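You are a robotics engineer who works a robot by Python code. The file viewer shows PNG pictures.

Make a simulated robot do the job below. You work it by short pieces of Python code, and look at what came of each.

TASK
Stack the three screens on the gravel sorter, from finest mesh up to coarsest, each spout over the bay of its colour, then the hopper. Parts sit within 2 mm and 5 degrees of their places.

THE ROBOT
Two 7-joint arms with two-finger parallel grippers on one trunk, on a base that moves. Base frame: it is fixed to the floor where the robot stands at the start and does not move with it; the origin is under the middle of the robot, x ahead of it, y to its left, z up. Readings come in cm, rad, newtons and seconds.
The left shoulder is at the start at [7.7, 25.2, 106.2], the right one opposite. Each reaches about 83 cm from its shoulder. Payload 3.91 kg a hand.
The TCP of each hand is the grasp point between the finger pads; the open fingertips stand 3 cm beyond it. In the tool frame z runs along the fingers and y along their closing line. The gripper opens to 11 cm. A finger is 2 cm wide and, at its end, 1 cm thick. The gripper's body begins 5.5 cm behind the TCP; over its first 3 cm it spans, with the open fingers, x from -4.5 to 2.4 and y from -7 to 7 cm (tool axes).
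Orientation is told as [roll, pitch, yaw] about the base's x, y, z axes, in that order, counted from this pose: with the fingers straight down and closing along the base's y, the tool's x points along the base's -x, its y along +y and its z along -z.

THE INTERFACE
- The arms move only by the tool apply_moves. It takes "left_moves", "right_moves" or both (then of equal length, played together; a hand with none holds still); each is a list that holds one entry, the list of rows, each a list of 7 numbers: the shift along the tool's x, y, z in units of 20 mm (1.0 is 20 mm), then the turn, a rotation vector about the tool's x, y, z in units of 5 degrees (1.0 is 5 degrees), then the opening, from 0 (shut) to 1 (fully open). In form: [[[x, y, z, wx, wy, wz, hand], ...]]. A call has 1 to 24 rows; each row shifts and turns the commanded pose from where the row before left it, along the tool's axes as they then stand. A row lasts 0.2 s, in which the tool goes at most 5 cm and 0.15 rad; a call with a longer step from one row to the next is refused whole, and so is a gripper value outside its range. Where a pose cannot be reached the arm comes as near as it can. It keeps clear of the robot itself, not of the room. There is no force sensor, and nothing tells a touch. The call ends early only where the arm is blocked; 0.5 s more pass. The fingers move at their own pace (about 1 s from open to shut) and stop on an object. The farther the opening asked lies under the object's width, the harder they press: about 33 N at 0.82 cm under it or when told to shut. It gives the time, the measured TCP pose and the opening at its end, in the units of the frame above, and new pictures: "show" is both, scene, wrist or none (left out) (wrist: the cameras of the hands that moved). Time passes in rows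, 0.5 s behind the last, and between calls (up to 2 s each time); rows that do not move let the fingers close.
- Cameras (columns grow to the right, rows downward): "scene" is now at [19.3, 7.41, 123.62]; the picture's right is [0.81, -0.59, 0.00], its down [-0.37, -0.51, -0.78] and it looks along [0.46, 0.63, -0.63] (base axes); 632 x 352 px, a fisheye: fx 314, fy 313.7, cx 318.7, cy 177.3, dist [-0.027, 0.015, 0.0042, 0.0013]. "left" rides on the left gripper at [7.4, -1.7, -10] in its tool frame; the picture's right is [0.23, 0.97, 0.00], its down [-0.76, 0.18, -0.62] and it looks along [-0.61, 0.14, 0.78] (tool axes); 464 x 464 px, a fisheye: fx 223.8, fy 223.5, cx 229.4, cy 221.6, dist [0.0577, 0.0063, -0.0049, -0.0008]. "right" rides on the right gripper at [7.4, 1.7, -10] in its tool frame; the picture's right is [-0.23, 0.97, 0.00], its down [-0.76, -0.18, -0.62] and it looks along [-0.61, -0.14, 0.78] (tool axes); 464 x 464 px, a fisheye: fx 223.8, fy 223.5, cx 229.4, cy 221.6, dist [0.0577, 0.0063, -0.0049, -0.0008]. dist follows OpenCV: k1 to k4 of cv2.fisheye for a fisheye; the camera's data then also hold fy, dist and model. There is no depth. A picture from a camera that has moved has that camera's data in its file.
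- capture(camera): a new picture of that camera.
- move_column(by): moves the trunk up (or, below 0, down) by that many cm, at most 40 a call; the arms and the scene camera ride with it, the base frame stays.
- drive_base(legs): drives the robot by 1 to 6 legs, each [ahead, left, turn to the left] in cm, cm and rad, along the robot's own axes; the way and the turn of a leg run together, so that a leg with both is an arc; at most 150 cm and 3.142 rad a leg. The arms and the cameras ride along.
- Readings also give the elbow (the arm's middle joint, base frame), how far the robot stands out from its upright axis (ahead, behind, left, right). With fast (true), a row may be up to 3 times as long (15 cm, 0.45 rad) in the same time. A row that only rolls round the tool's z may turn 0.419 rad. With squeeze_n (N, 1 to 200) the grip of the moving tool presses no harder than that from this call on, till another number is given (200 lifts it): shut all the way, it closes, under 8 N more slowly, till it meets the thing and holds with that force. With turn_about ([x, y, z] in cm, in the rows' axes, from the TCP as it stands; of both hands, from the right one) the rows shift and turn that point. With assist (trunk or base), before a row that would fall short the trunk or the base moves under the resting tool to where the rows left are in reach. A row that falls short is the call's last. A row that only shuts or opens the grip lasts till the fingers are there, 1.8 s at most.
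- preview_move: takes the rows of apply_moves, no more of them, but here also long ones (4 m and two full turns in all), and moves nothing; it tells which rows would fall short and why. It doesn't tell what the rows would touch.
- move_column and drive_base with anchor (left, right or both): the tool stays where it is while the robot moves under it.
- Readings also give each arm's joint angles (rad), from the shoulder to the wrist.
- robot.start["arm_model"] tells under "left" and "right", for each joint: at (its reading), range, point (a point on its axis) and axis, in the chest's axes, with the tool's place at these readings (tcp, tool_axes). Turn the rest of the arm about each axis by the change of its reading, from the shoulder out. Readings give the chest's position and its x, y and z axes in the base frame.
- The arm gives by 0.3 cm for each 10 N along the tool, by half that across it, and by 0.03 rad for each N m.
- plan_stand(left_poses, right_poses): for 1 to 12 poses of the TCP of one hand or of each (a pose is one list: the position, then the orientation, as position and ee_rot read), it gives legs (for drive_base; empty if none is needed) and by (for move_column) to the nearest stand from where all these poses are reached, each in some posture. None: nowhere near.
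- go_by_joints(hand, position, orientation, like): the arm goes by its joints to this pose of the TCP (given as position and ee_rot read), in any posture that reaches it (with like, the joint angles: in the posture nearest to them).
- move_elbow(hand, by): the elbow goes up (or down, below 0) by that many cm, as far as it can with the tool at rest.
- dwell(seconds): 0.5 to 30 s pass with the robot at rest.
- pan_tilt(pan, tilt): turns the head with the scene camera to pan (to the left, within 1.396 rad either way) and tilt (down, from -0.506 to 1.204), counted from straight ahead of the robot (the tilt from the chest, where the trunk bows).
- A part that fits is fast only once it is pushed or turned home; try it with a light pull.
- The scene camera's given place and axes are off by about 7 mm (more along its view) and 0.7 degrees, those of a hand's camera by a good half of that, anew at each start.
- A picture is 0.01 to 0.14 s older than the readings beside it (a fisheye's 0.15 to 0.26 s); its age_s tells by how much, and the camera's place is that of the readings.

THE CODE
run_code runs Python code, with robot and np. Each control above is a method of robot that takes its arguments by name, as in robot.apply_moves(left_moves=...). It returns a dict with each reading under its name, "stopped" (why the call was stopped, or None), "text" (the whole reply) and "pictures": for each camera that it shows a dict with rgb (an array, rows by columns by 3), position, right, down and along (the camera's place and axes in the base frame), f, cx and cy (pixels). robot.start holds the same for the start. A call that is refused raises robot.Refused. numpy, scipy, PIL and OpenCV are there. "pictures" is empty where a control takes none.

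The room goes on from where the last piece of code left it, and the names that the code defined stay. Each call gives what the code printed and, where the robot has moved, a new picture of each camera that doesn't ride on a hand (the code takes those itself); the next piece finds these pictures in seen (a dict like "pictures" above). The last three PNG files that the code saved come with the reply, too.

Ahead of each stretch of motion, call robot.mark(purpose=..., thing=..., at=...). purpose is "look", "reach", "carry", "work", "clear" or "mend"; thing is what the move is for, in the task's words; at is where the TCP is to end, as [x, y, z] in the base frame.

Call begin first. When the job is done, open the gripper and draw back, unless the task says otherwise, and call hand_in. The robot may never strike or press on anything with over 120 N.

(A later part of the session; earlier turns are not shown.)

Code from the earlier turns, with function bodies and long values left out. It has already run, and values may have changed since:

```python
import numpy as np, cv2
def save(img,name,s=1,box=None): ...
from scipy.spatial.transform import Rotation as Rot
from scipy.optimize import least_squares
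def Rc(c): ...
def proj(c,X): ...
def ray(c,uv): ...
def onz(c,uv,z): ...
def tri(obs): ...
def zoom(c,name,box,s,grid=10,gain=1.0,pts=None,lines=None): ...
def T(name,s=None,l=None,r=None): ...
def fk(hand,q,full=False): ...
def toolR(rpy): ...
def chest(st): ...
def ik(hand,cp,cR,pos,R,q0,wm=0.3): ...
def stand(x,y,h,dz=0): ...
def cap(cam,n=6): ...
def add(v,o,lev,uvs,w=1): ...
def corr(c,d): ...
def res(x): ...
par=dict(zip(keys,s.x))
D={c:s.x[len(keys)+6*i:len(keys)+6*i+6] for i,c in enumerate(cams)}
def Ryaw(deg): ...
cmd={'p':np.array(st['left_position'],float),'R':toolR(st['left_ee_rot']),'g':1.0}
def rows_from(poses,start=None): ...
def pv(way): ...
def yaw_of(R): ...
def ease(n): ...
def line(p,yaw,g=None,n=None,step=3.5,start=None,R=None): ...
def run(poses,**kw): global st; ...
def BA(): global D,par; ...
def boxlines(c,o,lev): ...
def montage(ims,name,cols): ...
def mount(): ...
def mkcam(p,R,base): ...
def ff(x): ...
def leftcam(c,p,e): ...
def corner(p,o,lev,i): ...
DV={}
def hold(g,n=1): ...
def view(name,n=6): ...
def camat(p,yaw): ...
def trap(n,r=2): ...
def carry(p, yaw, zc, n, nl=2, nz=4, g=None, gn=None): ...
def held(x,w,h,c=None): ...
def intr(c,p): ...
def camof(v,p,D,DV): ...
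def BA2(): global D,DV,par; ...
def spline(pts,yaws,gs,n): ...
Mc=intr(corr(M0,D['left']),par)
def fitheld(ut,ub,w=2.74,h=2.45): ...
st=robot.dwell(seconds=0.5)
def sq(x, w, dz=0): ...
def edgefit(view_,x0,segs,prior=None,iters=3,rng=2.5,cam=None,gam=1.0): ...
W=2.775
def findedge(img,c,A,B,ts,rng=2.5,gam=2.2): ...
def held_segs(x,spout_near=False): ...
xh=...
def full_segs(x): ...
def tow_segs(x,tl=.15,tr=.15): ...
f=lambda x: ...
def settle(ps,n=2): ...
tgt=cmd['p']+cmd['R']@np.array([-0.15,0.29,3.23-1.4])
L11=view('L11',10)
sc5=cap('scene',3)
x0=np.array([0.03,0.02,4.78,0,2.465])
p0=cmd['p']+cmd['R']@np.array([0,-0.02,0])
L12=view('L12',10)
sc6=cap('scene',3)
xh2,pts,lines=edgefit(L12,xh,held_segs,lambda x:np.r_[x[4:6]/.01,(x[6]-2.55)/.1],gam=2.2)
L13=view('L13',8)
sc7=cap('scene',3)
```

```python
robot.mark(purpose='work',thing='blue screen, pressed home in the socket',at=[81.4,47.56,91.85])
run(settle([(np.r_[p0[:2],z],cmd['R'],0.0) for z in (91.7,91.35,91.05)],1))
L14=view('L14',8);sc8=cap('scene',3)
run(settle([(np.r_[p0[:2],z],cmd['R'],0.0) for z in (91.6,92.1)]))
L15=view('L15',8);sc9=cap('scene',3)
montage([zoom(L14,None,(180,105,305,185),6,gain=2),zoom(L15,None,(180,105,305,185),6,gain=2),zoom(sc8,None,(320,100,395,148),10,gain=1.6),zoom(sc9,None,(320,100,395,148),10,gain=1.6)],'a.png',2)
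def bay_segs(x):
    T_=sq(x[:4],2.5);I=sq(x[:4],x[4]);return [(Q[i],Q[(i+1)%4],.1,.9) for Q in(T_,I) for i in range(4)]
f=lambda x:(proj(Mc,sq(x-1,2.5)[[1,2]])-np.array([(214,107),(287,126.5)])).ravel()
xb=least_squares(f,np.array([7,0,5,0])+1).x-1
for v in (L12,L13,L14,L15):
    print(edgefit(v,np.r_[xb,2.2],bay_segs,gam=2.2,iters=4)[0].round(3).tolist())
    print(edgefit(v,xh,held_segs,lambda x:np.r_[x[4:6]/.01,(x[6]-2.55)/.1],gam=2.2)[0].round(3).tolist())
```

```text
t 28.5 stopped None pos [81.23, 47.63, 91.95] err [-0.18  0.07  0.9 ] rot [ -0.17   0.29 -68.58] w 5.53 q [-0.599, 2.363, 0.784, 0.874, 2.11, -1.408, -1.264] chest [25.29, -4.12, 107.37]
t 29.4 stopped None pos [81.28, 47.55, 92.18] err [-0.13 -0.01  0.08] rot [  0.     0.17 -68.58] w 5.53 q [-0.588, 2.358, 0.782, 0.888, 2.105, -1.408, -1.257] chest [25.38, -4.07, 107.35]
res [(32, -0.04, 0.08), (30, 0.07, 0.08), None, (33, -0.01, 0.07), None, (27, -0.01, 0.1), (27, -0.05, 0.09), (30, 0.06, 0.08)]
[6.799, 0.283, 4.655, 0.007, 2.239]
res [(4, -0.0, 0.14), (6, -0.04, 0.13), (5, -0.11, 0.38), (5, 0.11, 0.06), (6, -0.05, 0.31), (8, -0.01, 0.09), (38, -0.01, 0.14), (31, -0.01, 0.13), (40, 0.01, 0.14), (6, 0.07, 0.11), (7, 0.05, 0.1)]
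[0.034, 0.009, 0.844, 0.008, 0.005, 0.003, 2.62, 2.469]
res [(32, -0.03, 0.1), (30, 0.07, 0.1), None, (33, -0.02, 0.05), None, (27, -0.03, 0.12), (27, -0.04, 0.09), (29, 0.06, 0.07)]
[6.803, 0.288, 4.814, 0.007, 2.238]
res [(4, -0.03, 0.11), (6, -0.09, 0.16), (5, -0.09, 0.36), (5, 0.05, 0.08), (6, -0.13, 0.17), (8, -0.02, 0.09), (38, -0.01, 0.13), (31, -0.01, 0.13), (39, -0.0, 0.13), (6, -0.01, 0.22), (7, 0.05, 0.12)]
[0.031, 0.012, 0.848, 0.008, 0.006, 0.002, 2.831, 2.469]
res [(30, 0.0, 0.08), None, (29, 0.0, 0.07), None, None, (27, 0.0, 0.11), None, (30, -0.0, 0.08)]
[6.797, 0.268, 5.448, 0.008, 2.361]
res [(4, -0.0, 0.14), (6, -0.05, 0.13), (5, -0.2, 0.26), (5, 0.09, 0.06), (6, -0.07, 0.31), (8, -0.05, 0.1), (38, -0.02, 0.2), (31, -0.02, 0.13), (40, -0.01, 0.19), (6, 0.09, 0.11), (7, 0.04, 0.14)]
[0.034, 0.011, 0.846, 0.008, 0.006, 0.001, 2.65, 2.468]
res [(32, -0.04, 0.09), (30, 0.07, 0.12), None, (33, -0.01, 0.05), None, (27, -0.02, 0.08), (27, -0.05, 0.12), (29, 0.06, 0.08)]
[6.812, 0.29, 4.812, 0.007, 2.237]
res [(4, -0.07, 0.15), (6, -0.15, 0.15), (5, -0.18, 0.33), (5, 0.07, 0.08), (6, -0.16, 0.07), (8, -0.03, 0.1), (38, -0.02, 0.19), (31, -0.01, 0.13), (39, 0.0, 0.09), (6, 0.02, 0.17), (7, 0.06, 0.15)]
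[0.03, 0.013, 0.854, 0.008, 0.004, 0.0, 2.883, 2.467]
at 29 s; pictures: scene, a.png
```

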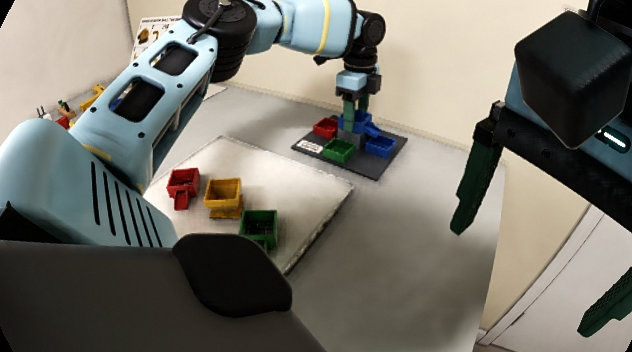

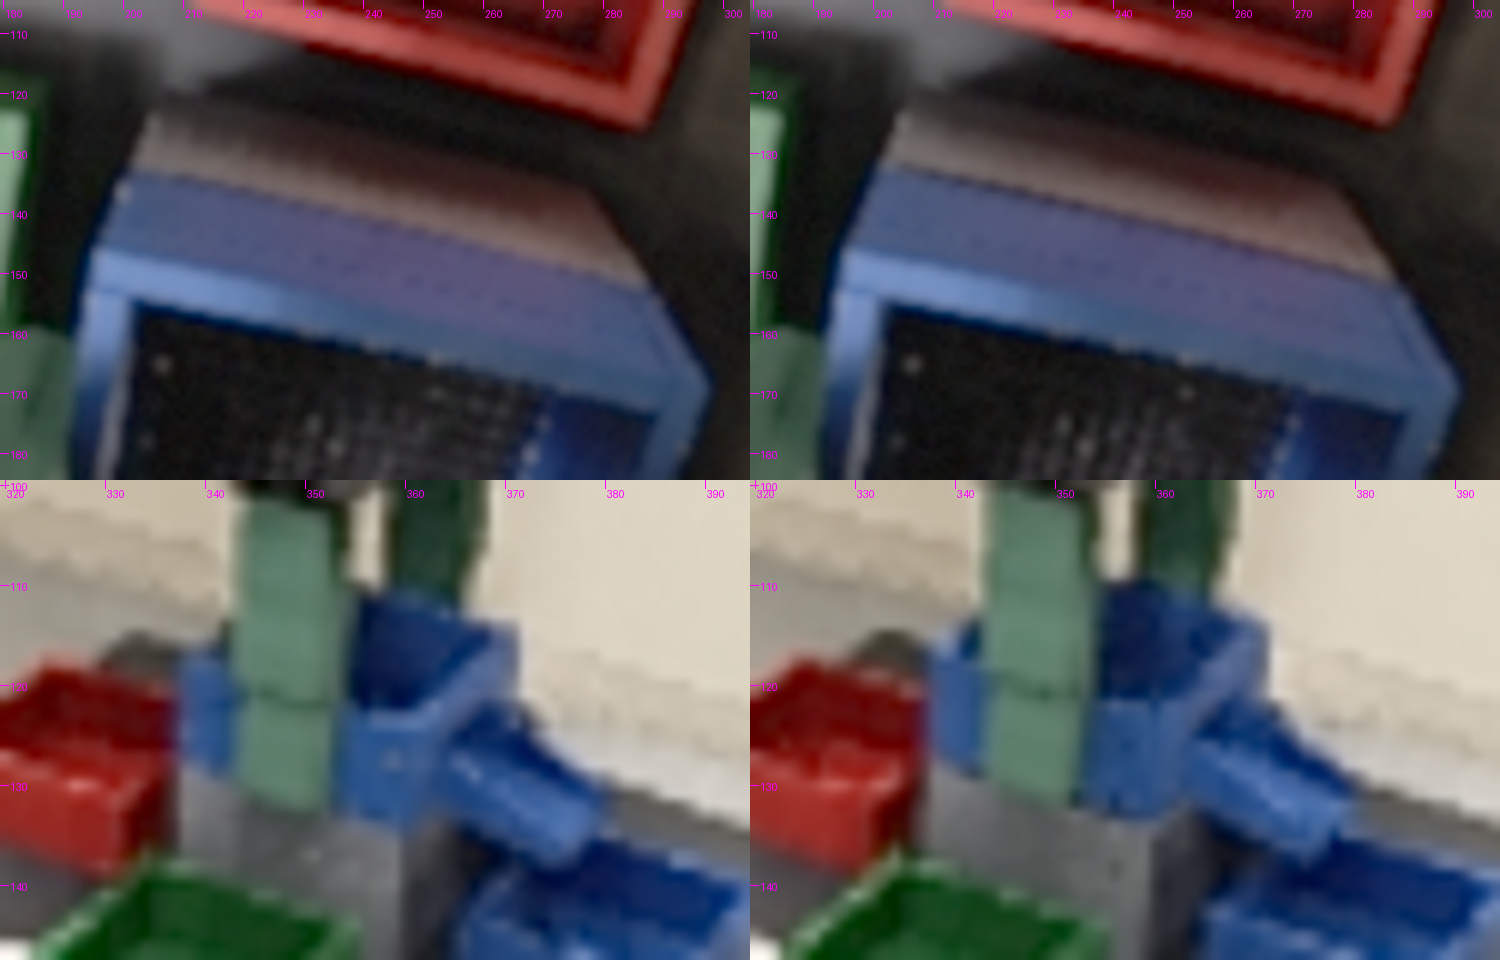

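```python
robot.mark(purpose='clear',thing='blue screen seated on the sorter',at=[81.4,47.56,96])
pz=np.r_[p0[:2],91.8]
run([(pz,cmd['R'],0.0),(pz,cmd['R'],0.0),(pz,cmd['R'],0.7)])
L16=view('L16',4)
robot.mark(purpose='reach',thing='red screen (medium mesh)',at=[43.9,53.95,88.4])
ps=carry((43.9,53.95,92.8),62.2,96.5,21,nl=3,nz=4)
print(np.abs(np.array(rows_from(ps))).max(0))
run(settle(ps))
L17=view('L17');c=camof('L17',par,D,DV);sc10=cap('scene',3)
zoom(L17,'l.png',(60,20,390,270),4,gain=1.5,lines=boxlines(c,'r','top'))
zoom(sc10,'a.png',(300,90,410,170),10,gain=1.4)
```

```text
t 30.3 stopped None pos [81.23, 47.56, 91.8] err [-0.18  0.    0.  ] rot [  0.11   0.17 -68.7 ] w 7.7 q [-0.592, 2.358, 0.782, 0.888, 2.105, -1.403, -1.257] chest [25.38, -4.07, 107.35]
[1.12 0.97 0.78 0.   0.   1.54 0.7 ]
t 35.1 stopped None pos [43.7, 53.92, 92.93] err [-0.2  -0.03  0.13] rot [-0.11  0.   62.4 ] w 7.7 q [-0.447, 1.063, 1.44, 2.096, 1.52, -2.018, 1.112] chest [25.39, -4.06, 107.33]
at 35 s; pictures: scene, l.png, a.png
```

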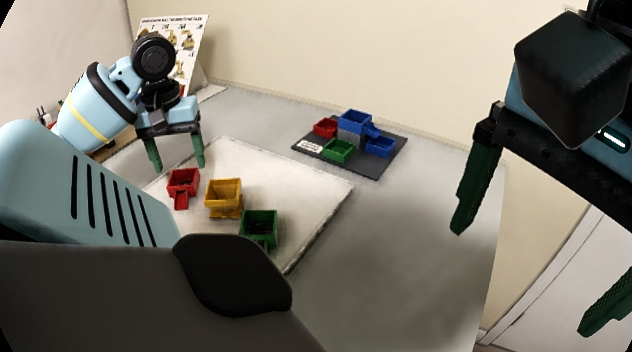

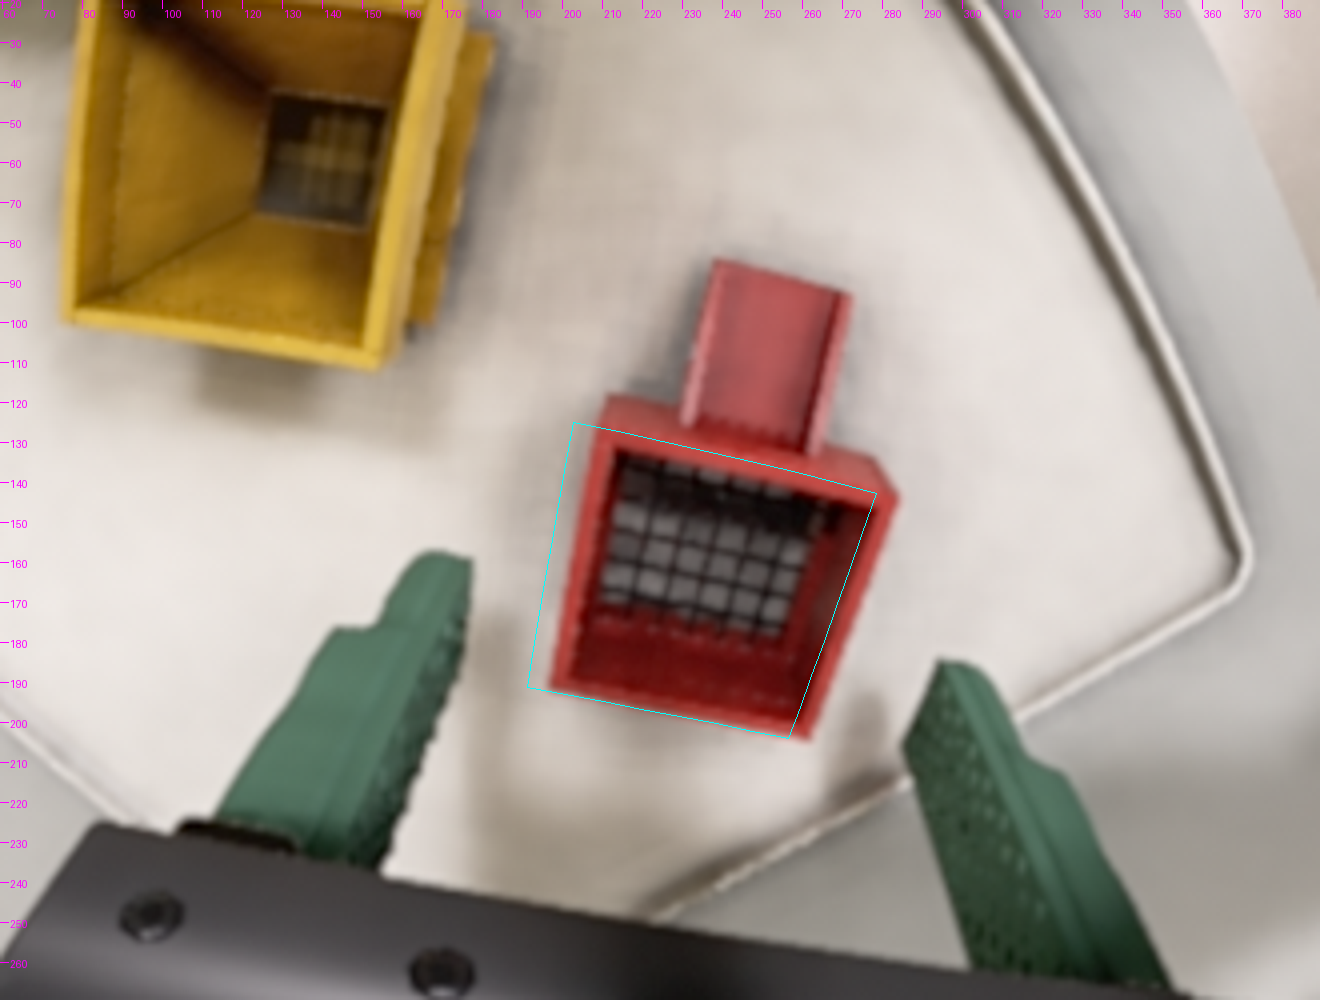

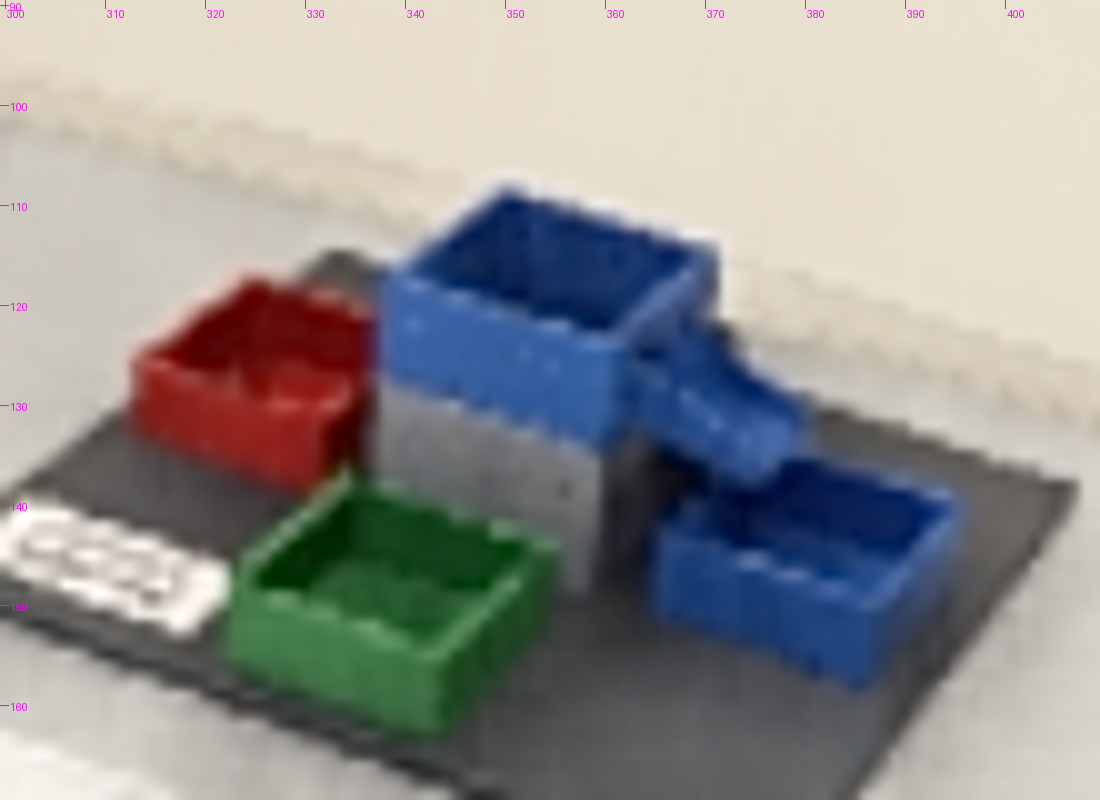

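```python
print(st['text'])
def free_segs(x):
    T_=sq(x[:6],W);I=sq(x[:6],x[7]);Bo=sq(x[:6],W,x[6])
    return [(T_[0],T_[1],.04,.96),(T_[3],T_[2],.04,.96),(T_[0],Bo[0],.15,.85),(T_[3],Bo[3],.15,.85),(I[0],I[3],.08,.92),(I[1],I[2],.08,.92),(Bo[0],Bo[3],.03,.2),(Bo[0],Bo[3],.83,.97),(T_[1],T_[2],.04,.96)]
def init(u,w=W,idx=[0,1,2,3],z=5):
    f=lambda x:(proj(Mc,sq(x-1,w)[idx])-np.array(u)).ravel()
    return least_squares(f,np.array([0,0,z,0])+1.).x-1
pri=lambda x:np.r_[x[4:6]/.005,(x[6]-2.58)/.1]
xi=init([(208,126),(196.5,191.5),(261.5,204.5),(284.5,143.5)])
xr,pts,_=edgefit(L17,np.r_[xi,0,0,2.58,2.46],free_segs,pri,gam=2.2);print(xr[:3],np.degrees(xr[3:6]),xr[6:])
zoom(L17,'l.png',(180,75,300,215),7,gain=1.3,pts=pts)
tgt=cmd['p']+cmd['R']@np.array([xr[0]-0.03,xr[1],xr[2]-0.8]);print(tgt)
print(robot.preview_move(left_moves=[rows_from([(tgt,cmd['R'],.7),(tgt+[0,0,8],cmd['R'],.7)])])['text'])
```

```text
t: 35.1
left_position: [43.7, 53.92, 92.93]
left_ee_rot: [-0.002, 0.0, 1.089]
left_grip_width: 7.7
left_joint angles: [-0.447, 1.063, 1.44, 2.096, 1.52, -2.018, 1.112]
left_elbow: [15.82, 51.92, 98.54]
right_position: [55.44, 2.65, 110.0]
right_ee_rot: [0.0, 0.001, 0.002]
right_grip_width: 11.01
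right_joint angles: [2.381, -0.049, -1.105, 1.628, -1.272, 1.993, -1.34]
right_elbow: [58.91, -24.91, 115.88]
left joints allow a turn about the tool's z of: [4.014, -1.745]
trunk travel left (down, up): [-32.5, 18.9]
robot x, y, heading: [19.29, -4.08, -0.001]
stands out: [45.9, 31.1, 63.8, 31.4]
chest position: [25.39, -4.06, 107.33]
chest axes: [[0.8458, 0.0, -0.5334], [0.0, 1.0, 0.0], [0.5334, 0.0, 0.8458]]
head pan, tilt: [0.939, 0.684]
res [(31, -0.0, 0.15), (30, 0.01, 0.11), (2, -0.14, 0.05), (4, 0.35, 0.09), (28, 0.04, 0.07), (25, 0.06, 0.12), (5, -0.02, 0.12), (4, -0.02, 0.08), (31, -0.05, 0.08)]
[0.14 0.27 5.19] [ 0.14  0.06 -0.82] [2.54 2.41]
[43.61 53.98 88.41]
every row is in reach
at 35 s; pictures: scene, l.png
```

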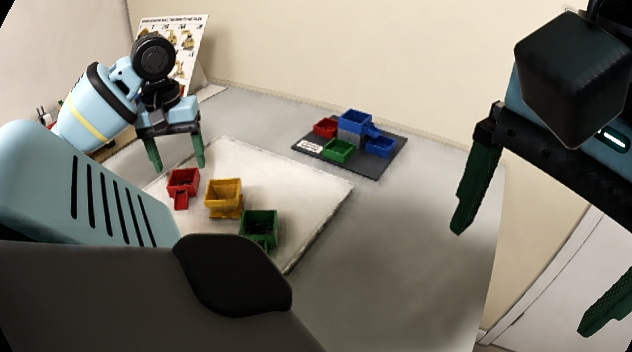

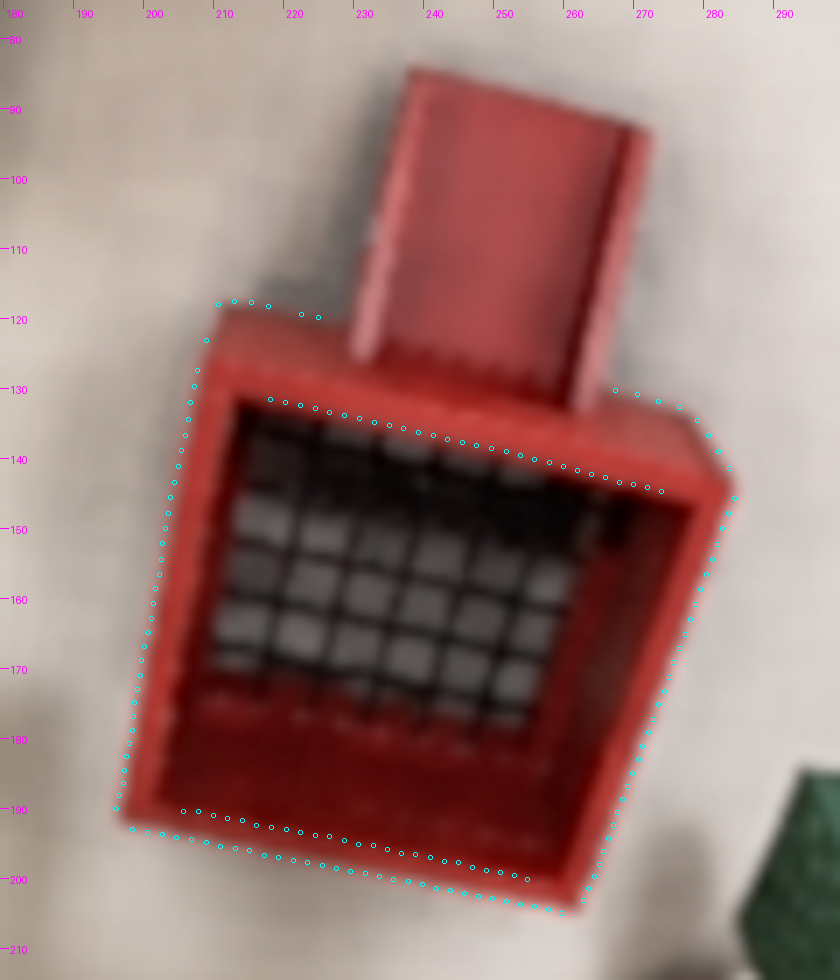

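```python
yw=cmd['yaw']+0.8
ps=line(tgt,yw,0.64,n=4);R_=ps[-1][1]
ps+=[(tgt,R_,0.64),(tgt,R_,0.0),(tgt,R_,0.0)]
run(ps);print(st['left_elbow'])
robot.mark(purpose='carry',thing='red screen onto the blue screen',at=[81.4,47.56,94.4])
run([(tgt+[0,0,z],R_,0.0) for z in (0.4,1.3,2.6,3.8)]);print(st['left_elbow'])
L18=view('L18')
hs=lambda x:held_segs(x,True)
xh,pts,_=edgefit(L18,[0.03,0,.83,0,0,0,2.55,2.45],hs,pri,gam=2.2);print(xh[:3],np.degrees(xh[3:6]),xh[6:])
zoom(L18,'l.png',(160,75,320,255),6,gain=1.3,pts=pts)
```

```text
t 37.2 stopped None pos [43.51, 53.88, 88.38] err [-0.1  -0.1  -0.03] rot [-0.06  0.06 63.31] w 5.52 q [-0.675, 1.026, 1.442, 2.119, 1.506, -1.791, 1.112] chest [25.47, -3.93, 106.99]
[13.61, 51.29, 100.96]
t 38.4 stopped None pos [43.44, 53.93, 92.22] err [-0.17 -0.05  0.01] rot [-0.17  0.06 63.31] w 5.52 q [-0.703, 1.056, 1.557, 2.108, 1.571, -1.866, 1.127] chest [25.44, -4.04, 107.57]
[14.03, 51.43, 102.58]
res [(4, -0.09, 0.08), (3, -1.16, 0.43), (5, 0.23, 0.15), (5, 0.12, 0.05), (5, -0.17, 0.06), (7, 0.22, 0.06), (37, 0.02, 0.08), (12, 0.09, 0.08), (7, -0.07, 0.07), (5, 0.08, 0.06), (37, -0.01, 0.14)]
[-0.07  0.01  0.86] [ 0.98  0.01 -0.42] [2.53 2.44]
at 38 s; pictures: scene, l.png
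```

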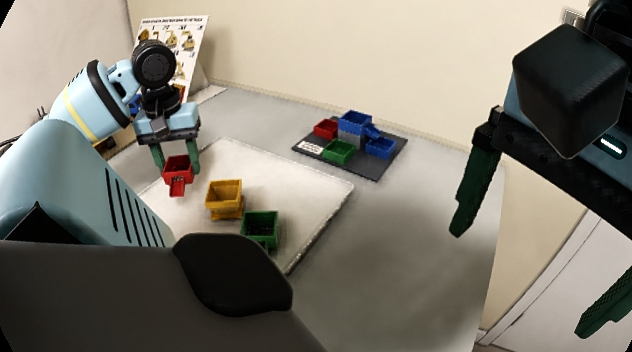

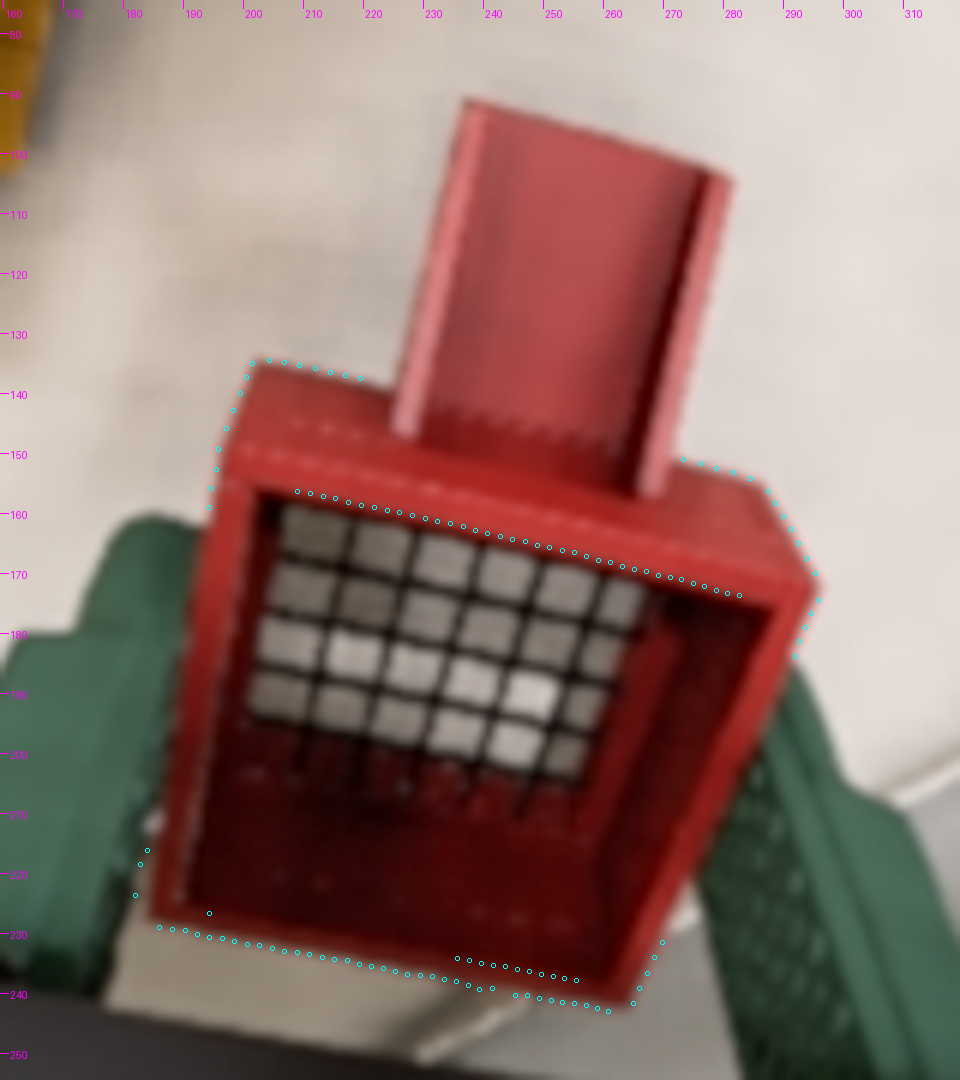

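```python
ps=carry((81.37,47.66,97.0),-69.0,97.8,20,nl=1,nz=4)
print(np.abs(np.array(rows_from(ps))).max(0))
run(settle(ps));print(st['left_elbow'])
L19=view('L19',10);sc11=cap('scene',3)
xh,pts,_=edgefit(L19,xh,hs,pri,gam=2.2);print(xh[:3],np.degrees(xh[3:6]),xh[6:])
x0=np.array([xh[0],xh[1],0.85+2.58+2.57,0,2.465])
zoom(L19,'l.png',(180,85,310,175),10,gain=1.8,lines=[proj(Mc,np.linspace(A,B,8)) for A,B,_,_ in full_segs(x0)])
zoom(L19,'r.png',(100,20,380,270),5,gain=1.5)
```

```text
[1.06 0.99 0.93 0.   0.   1.47 0.  ]
t 42.9 stopped None pos [81.28, 47.81, 96.9] err [-0.09  0.15 -0.1 ] rot [  0.06   0.34 -68.64] w 5.52 q [-0.799, 2.295, 1.482, 0.829, 1.621, -1.717, -1.218] chest [25.43, -4.03, 107.5]
[50.91, 44.18, 111.42]
res [(4, -0.28, 0.08), (3, -0.9, 0.49), (5, 0.17, 0.1), (5, 0.17, 0.07), (5, -0.26, 0.09), (7, 0.17, 0.14), (38, 0.01, 0.1), (31, 0.02, 0.11), (7, 0.06, 0.22), (5, -0.08, 0.1), (37, 0.02, 0.11)]
[-0.1   0.02  0.87] [ 1.08  0.13 -0.01] [2.47 2.45]
at 43 s; pictures: scene, l.png, r.png
```

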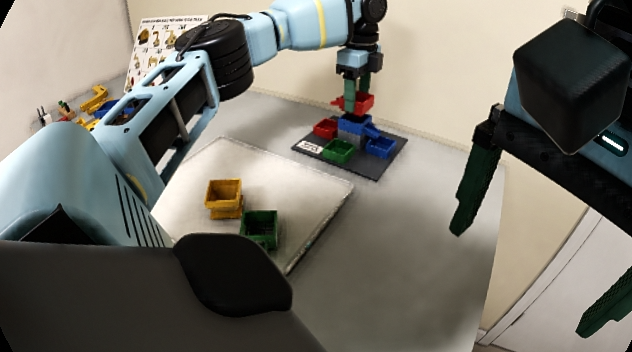

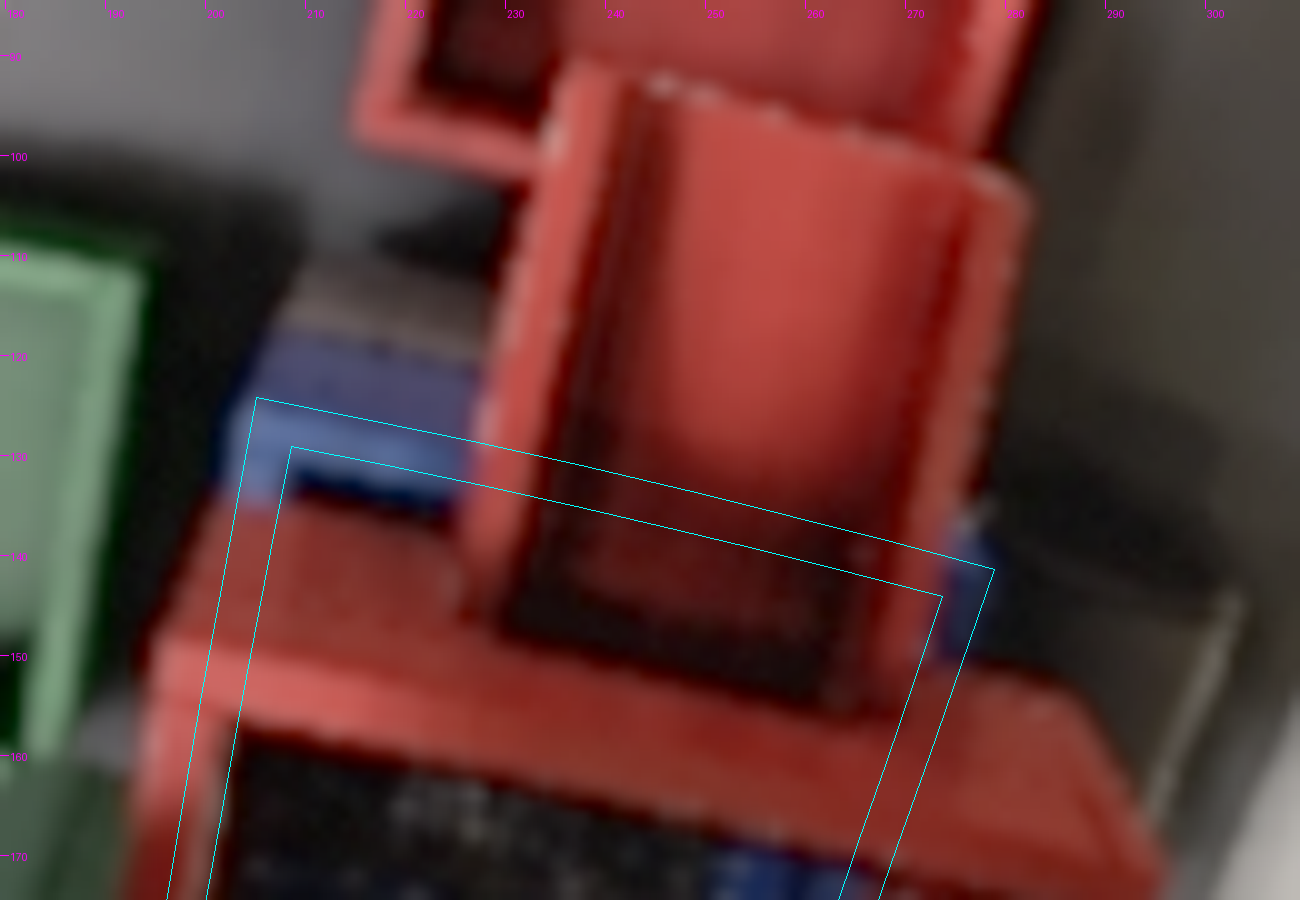

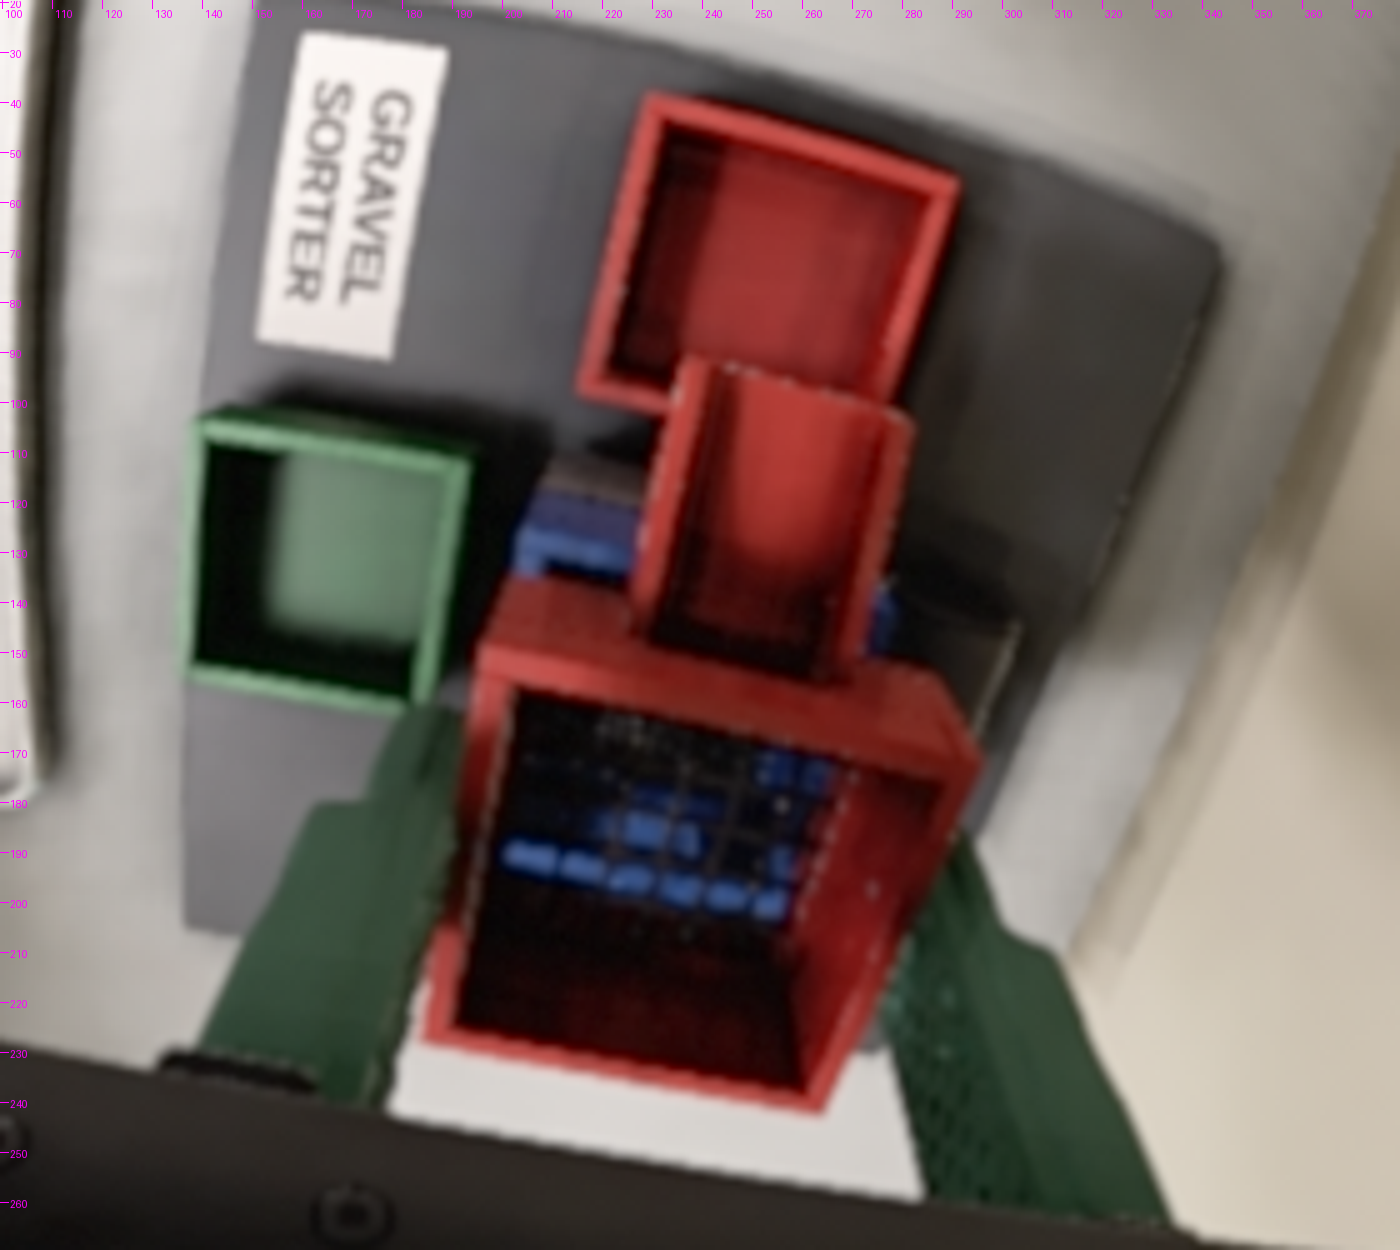

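```python
def rim_segs(x):
    T_=sq(x[:4],W);I=sq(x[:4],x[4]);return [(T_[0],T_[1],.02,.11),(T_[3],T_[2],.02,.11),(I[0],I[3],.03,.22),(T_[0],T_[3],.04,.26),(I[0],I[1],.01,.04)]
xt,pts2,_=edgefit(L19,x0+[-.05,-.07,0,0,0],rim_segs,lambda x:[(x[4]-2.465)/.02,x[3]/.01],gam=2.2);print('rim',xt[:3],np.degrees(xt[3]),xt[4])
def bay3(x):
    T_=sq(x[:4],2.5);I=sq(x[:4],2.238);return [(Q[0],Q[1],.1,.9) for Q in(T_,I)]+[(Q[0],Q[3],.1,.9) for Q in(T_,I)]+[(Q[3],Q[2],.1,.85) for Q in(T_,I)]+[(Q[1],Q[2],.05,.25) for Q in(T_,I)]
xb=init([(229,37.5),(214.5,98.5),(291.7,55.5)],2.5,[0,1,3],9)
xb19,pb,_=edgefit(L19,xb,bay3,gam=2.2,iters=4);print('bay now',xb19,np.degrees(xb19[3]))
xb12,_,_=edgefit(L12,[6.8,.28,4.65,.007],bay3,gam=2.2,iters=4);print('bay at seat',xb12,np.degrees(xb12[3]))
a=xb19[3]-xb12[3];Rz=Rot.from_rotvec([0,0,a]).as_matrix()
print('blue rim from bay',xb19[:3]+Rz@(np.array([.034,.01,.844])-xb12[:3]))
zoom(L19,'l.png',(180,25,310,175),7,gain=1.8,pts=np.r_[pts2,pb])
```

```text
res [(3, -0.1, 0.14), (2, 0.02, 0.4), (6, 0.06, 0.05), (7, -0.05, 0.1), (2, 0.14, 0.1)]
rim [-0.48 -0.07  7.07] -0.10843508067323733 2.471235894490122
res [(24, -0.09, 0.06), (21, 0.13, 0.09), (25, 0.12, 0.07), (22, -0.13, 0.07), (22, 0.07, 0.12), (19, -0.17, 0.3), (6, 0.0, 0.0), (5, -0.02, 0.1)]
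bay now [ 6.64 -0.03  9.51  0.01] 0.5630787160205647
res [(32, -0.01, 0.06), None, (33, 0.02, 0.07), (30, -0.03, 0.08), None, (26, 0.01, 0.09), (7, 0.06, 0.05), (7, -0.01, 0.03)]
bay at seat [6.8  0.28 4.64 0.01] 0.4169485727905377
blue rim from bay [-0.12 -0.32  5.72]
at 43 s; pictures: l.png
```

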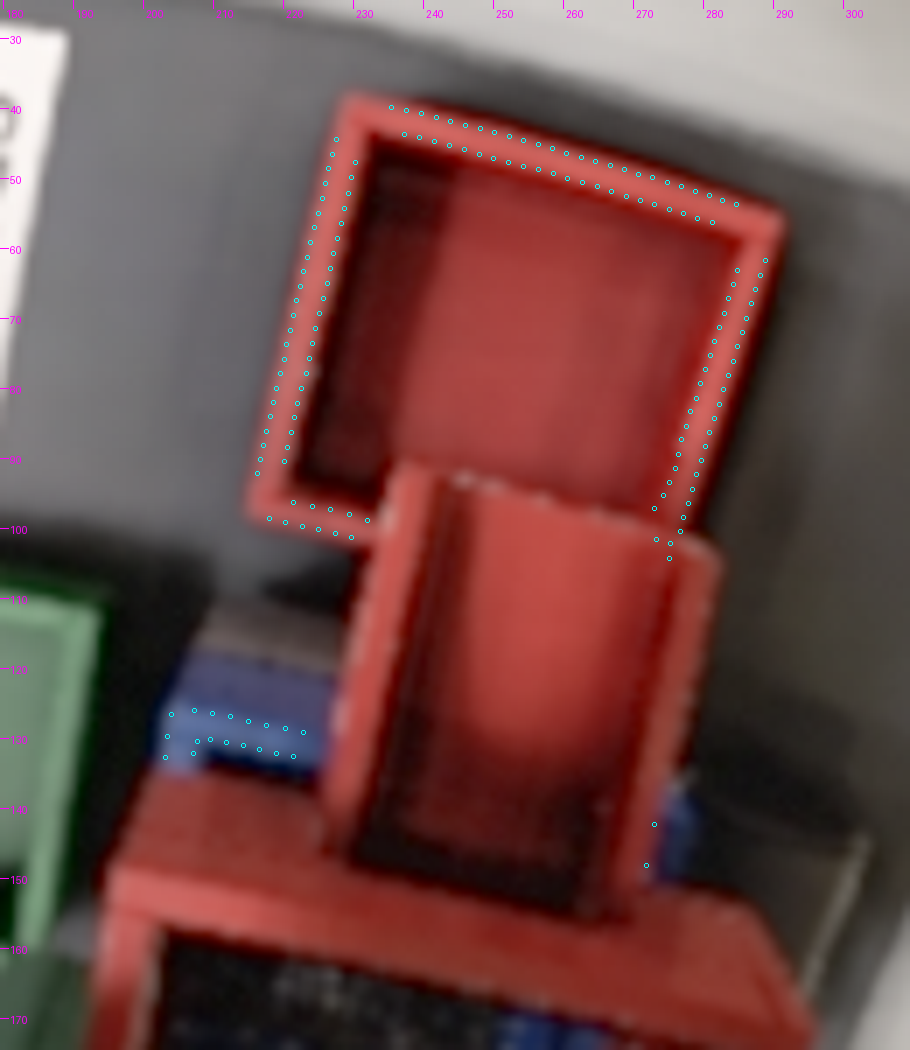

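```python
xb12,_,_=edgefit(L12,[6.8,.02,4.65,.007],bay3,gam=2.2,iters=4);print('bay at seat',xb12,np.degrees(xb12[3]))
a=xb19[3]-xb12[3];Rz=Rot.from_rotvec([0,0,a]).as_matrix()
print('blue rim from bay',xb19[:3]+Rz@(np.array([.034,.01,.844])-xb12[:3]),np.degrees(a))
xt,pts2,_=edgefit(L19,[-.15,-.05,5.85,0,2.465],rim_segs,lambda x:[(x[4]-2.465)/.02,x[3]/.01,(x[2]-5.85)/.03],gam=2.2,rng=1.5);print('rim',xt[:3],np.degrees(xt[3]),xt[4])
zoom(L19,'l.png',(190,110,290,160),12,gain=1.8,pts=pts2)
```

```text
res [(32, -0.06, 0.08), (29, 0.05, 0.07), (34, 0.02, 0.08), (30, -0.05, 0.09), (29, 0.03, 0.09), (26, -0.01, 0.1), (7, 0.11, 0.1), (7, -0.0, 0.05)]
bay at seat [6.8  0.02 4.63 0.01] 0.4853824339750245
blue rim from bay [-0.12 -0.04  5.73] 0.0776962820455402
res [(3, 0.01, 0.09), (2, -0.32, 0.25), (6, 0.1, 0.04), (8, -0.08, 0.09), (2, 0.2, 0.1)]
rim [-0.14 -0.02  5.87] -0.11213019096106229 2.4843572711441877
at 43 s; pictures: l.png
```

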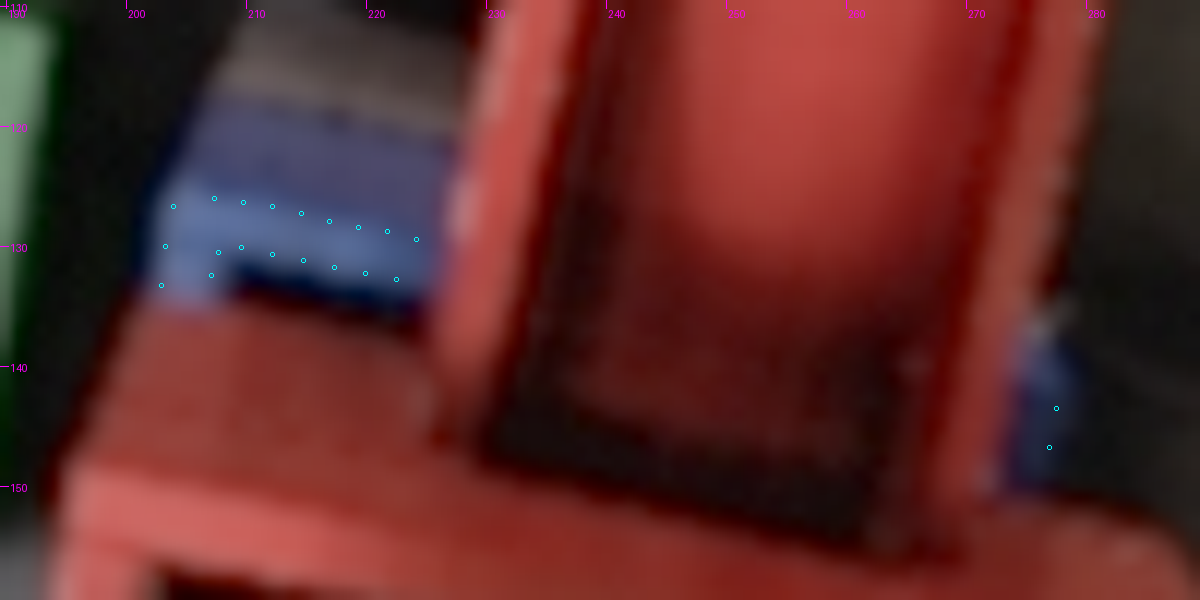

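```python
p1=cmd['p']+cmd['R']@np.array([-0.04,-0.02,0])
run(settle([(np.r_[p1[:2],z],cmd['R'],0.0) for z in (96.5,95.8,95.3,94.9,94.55,94.25)]))
L20=view('L20',10);sc12=cap('scene',3)
xh2,pts,_=edgefit(L20,xh,hs,pri,gam=2.2);print(xh2[:3],np.degrees(xh2[3:6]),xh2[6:])
zoom(L20,'r.png',(175,85,310,250),7,gain=1.8)
zoom(sc12,'a.png',(310,80,400,160),12,gain=1.4)
```

```text
t 44.1 stopped stopped in row 4 (right hand): the arm was blocked (arm near the robot's body); the commanded pose is now the measured one pos [81.1, 47.69, 95.65] err [-0.27  0.07  1.4 ] rot [  0.17   0.23 -68.64] w 5.52 q [-0.817, 2.285, 1.475, 0.852, 1.627, -1.693, -1.206] chest [25.44, -4.05, 107.5]
t: 44.1
left_position: [81.1, 47.69, 95.65]
left_ee_rot: [0.003, 0.004, -1.198]
left_grip_width: 5.52
left_joint angles: [-0.817, 2.285, 1.475, 0.852, 1.627, -1.693, -1.206]
left_elbow: [51.05, 44.42, 110.83]
right_position: [55.43, 2.64, 110.02]
right_ee_rot: [0.0, 0.001, 0.002]
right_grip_width: 11.01
right_joint angles: [2.375, -0.049, -1.108, 1.632, -1.274, 1.99, -1.34]
right_elbow: [58.81, -24.85, 115.49]
left joints allow a turn about the tool's z of: [1.745, -4.189]
trunk travel left (down, up): [-32.7, 18.7]
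robot x, y, heading: [19.29, -4.08, -0.001]
stands out: [67.8, 31.1, 60.5, 31.4]
chest position: [25.44, -4.05, 107.5]
chest axes: [[0.8469, 0.0, -0.5317], [0.0, 1.0, 0.0], [0.5317, 0.0, 0.8469]]
head pan, tilt: [0.939, 0.684]
stopped in row 4 (right hand): the arm was blocked (arm near the robot's body); the commanded pose is now the measured one
res [(4, -0.3, 0.08), (4, -0.5, 0.59), (4, 0.33, 0.14), (5, 0.14, 0.3), (5, -0.25, 0.12), (7, 0.15, 0.07), (38, 0.01, 0.1), (31, 0.02, 0.12), (7, 0.03, 0.2), (5, -0.08, 0.08), (37, 0.0, 0.1)]
[-0.1   0.02  0.87] [ 1.14  0.2  -0.04] [2.49 2.45]
at 44 s; pictures: scene, r.png, a.png
```

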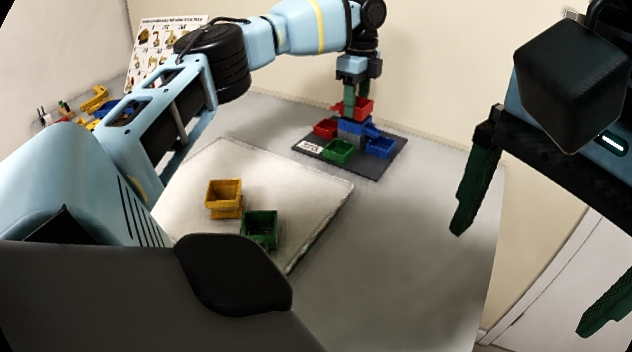

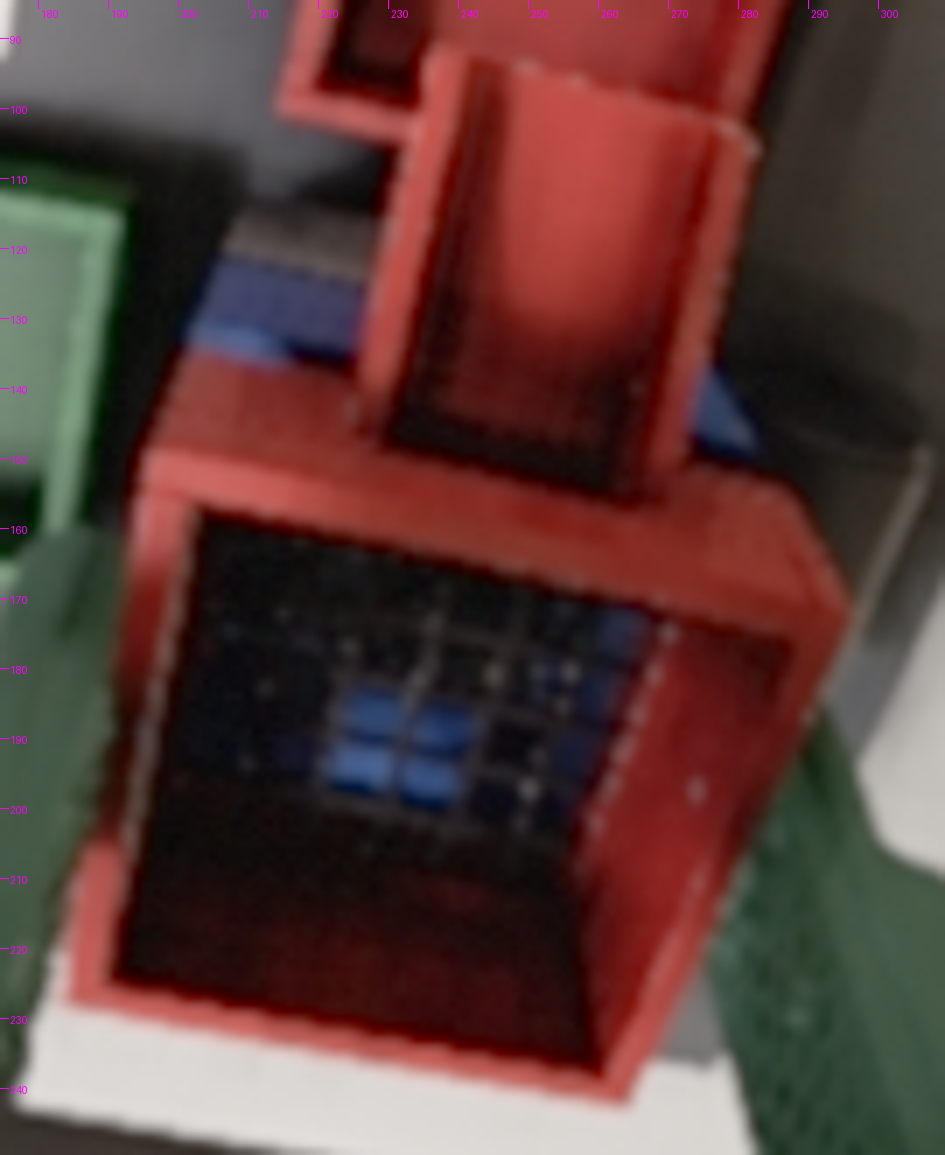

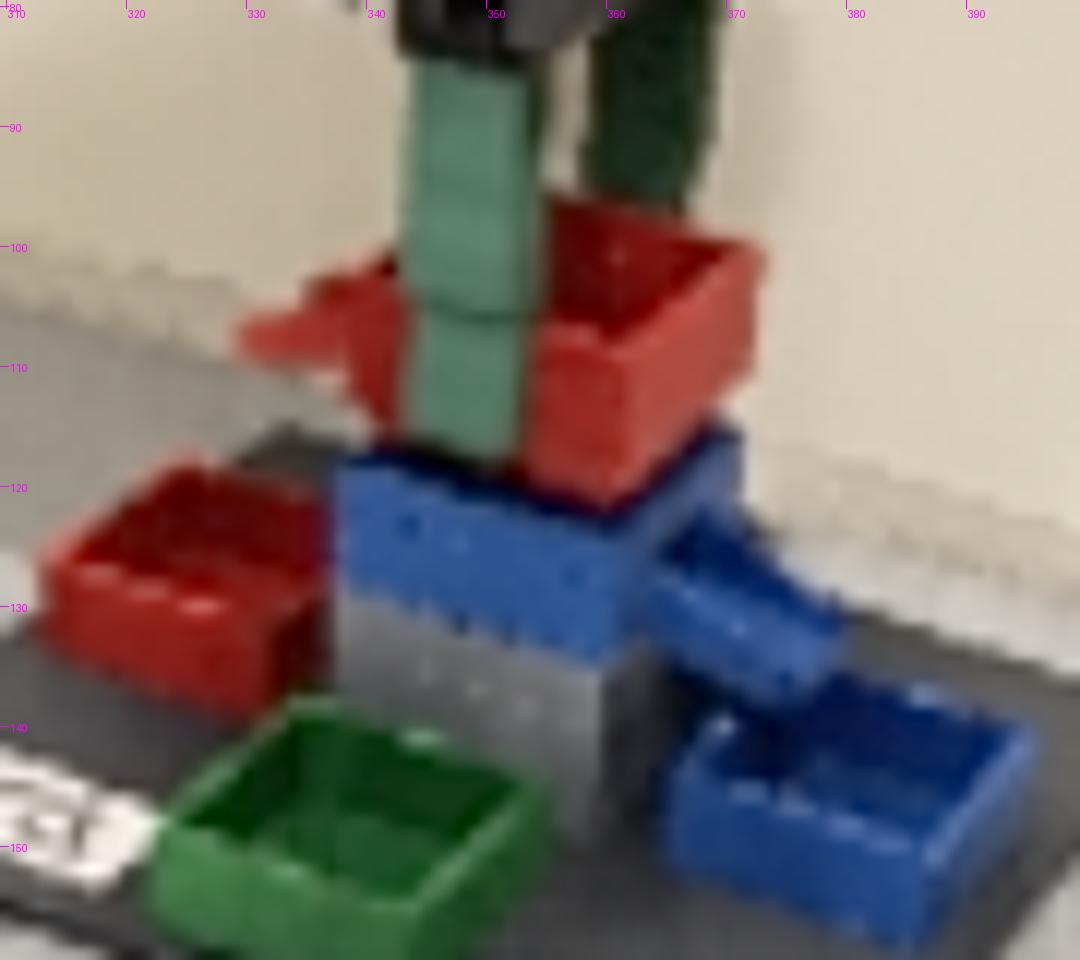

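```python
cmd['p']=np.array(st['left_position'],float);cmd['R']=toolR(st['left_ee_rot']);cmd['yaw']=yaw_of(cmd['R'])
print(robot.preview_move(left_moves=[[[0,0,.2,0,0,0,0]]*3])['text'])
rrows=[[-0.4,-0.7,0.5,0,0,0,1.0],[-0.7,-1.3,1.0,0,0,0,1.0],[-0.4,-0.7,0.5,0,0,0,1.0]]
print(robot.preview_move(right_moves=[rrows])['text'])
R2=cap('right',2);save(R2['rgb'],'r.png',2)
```

```text
every row is in reach
every row is in reach
at 44 s; pictures: scene, r.png
```

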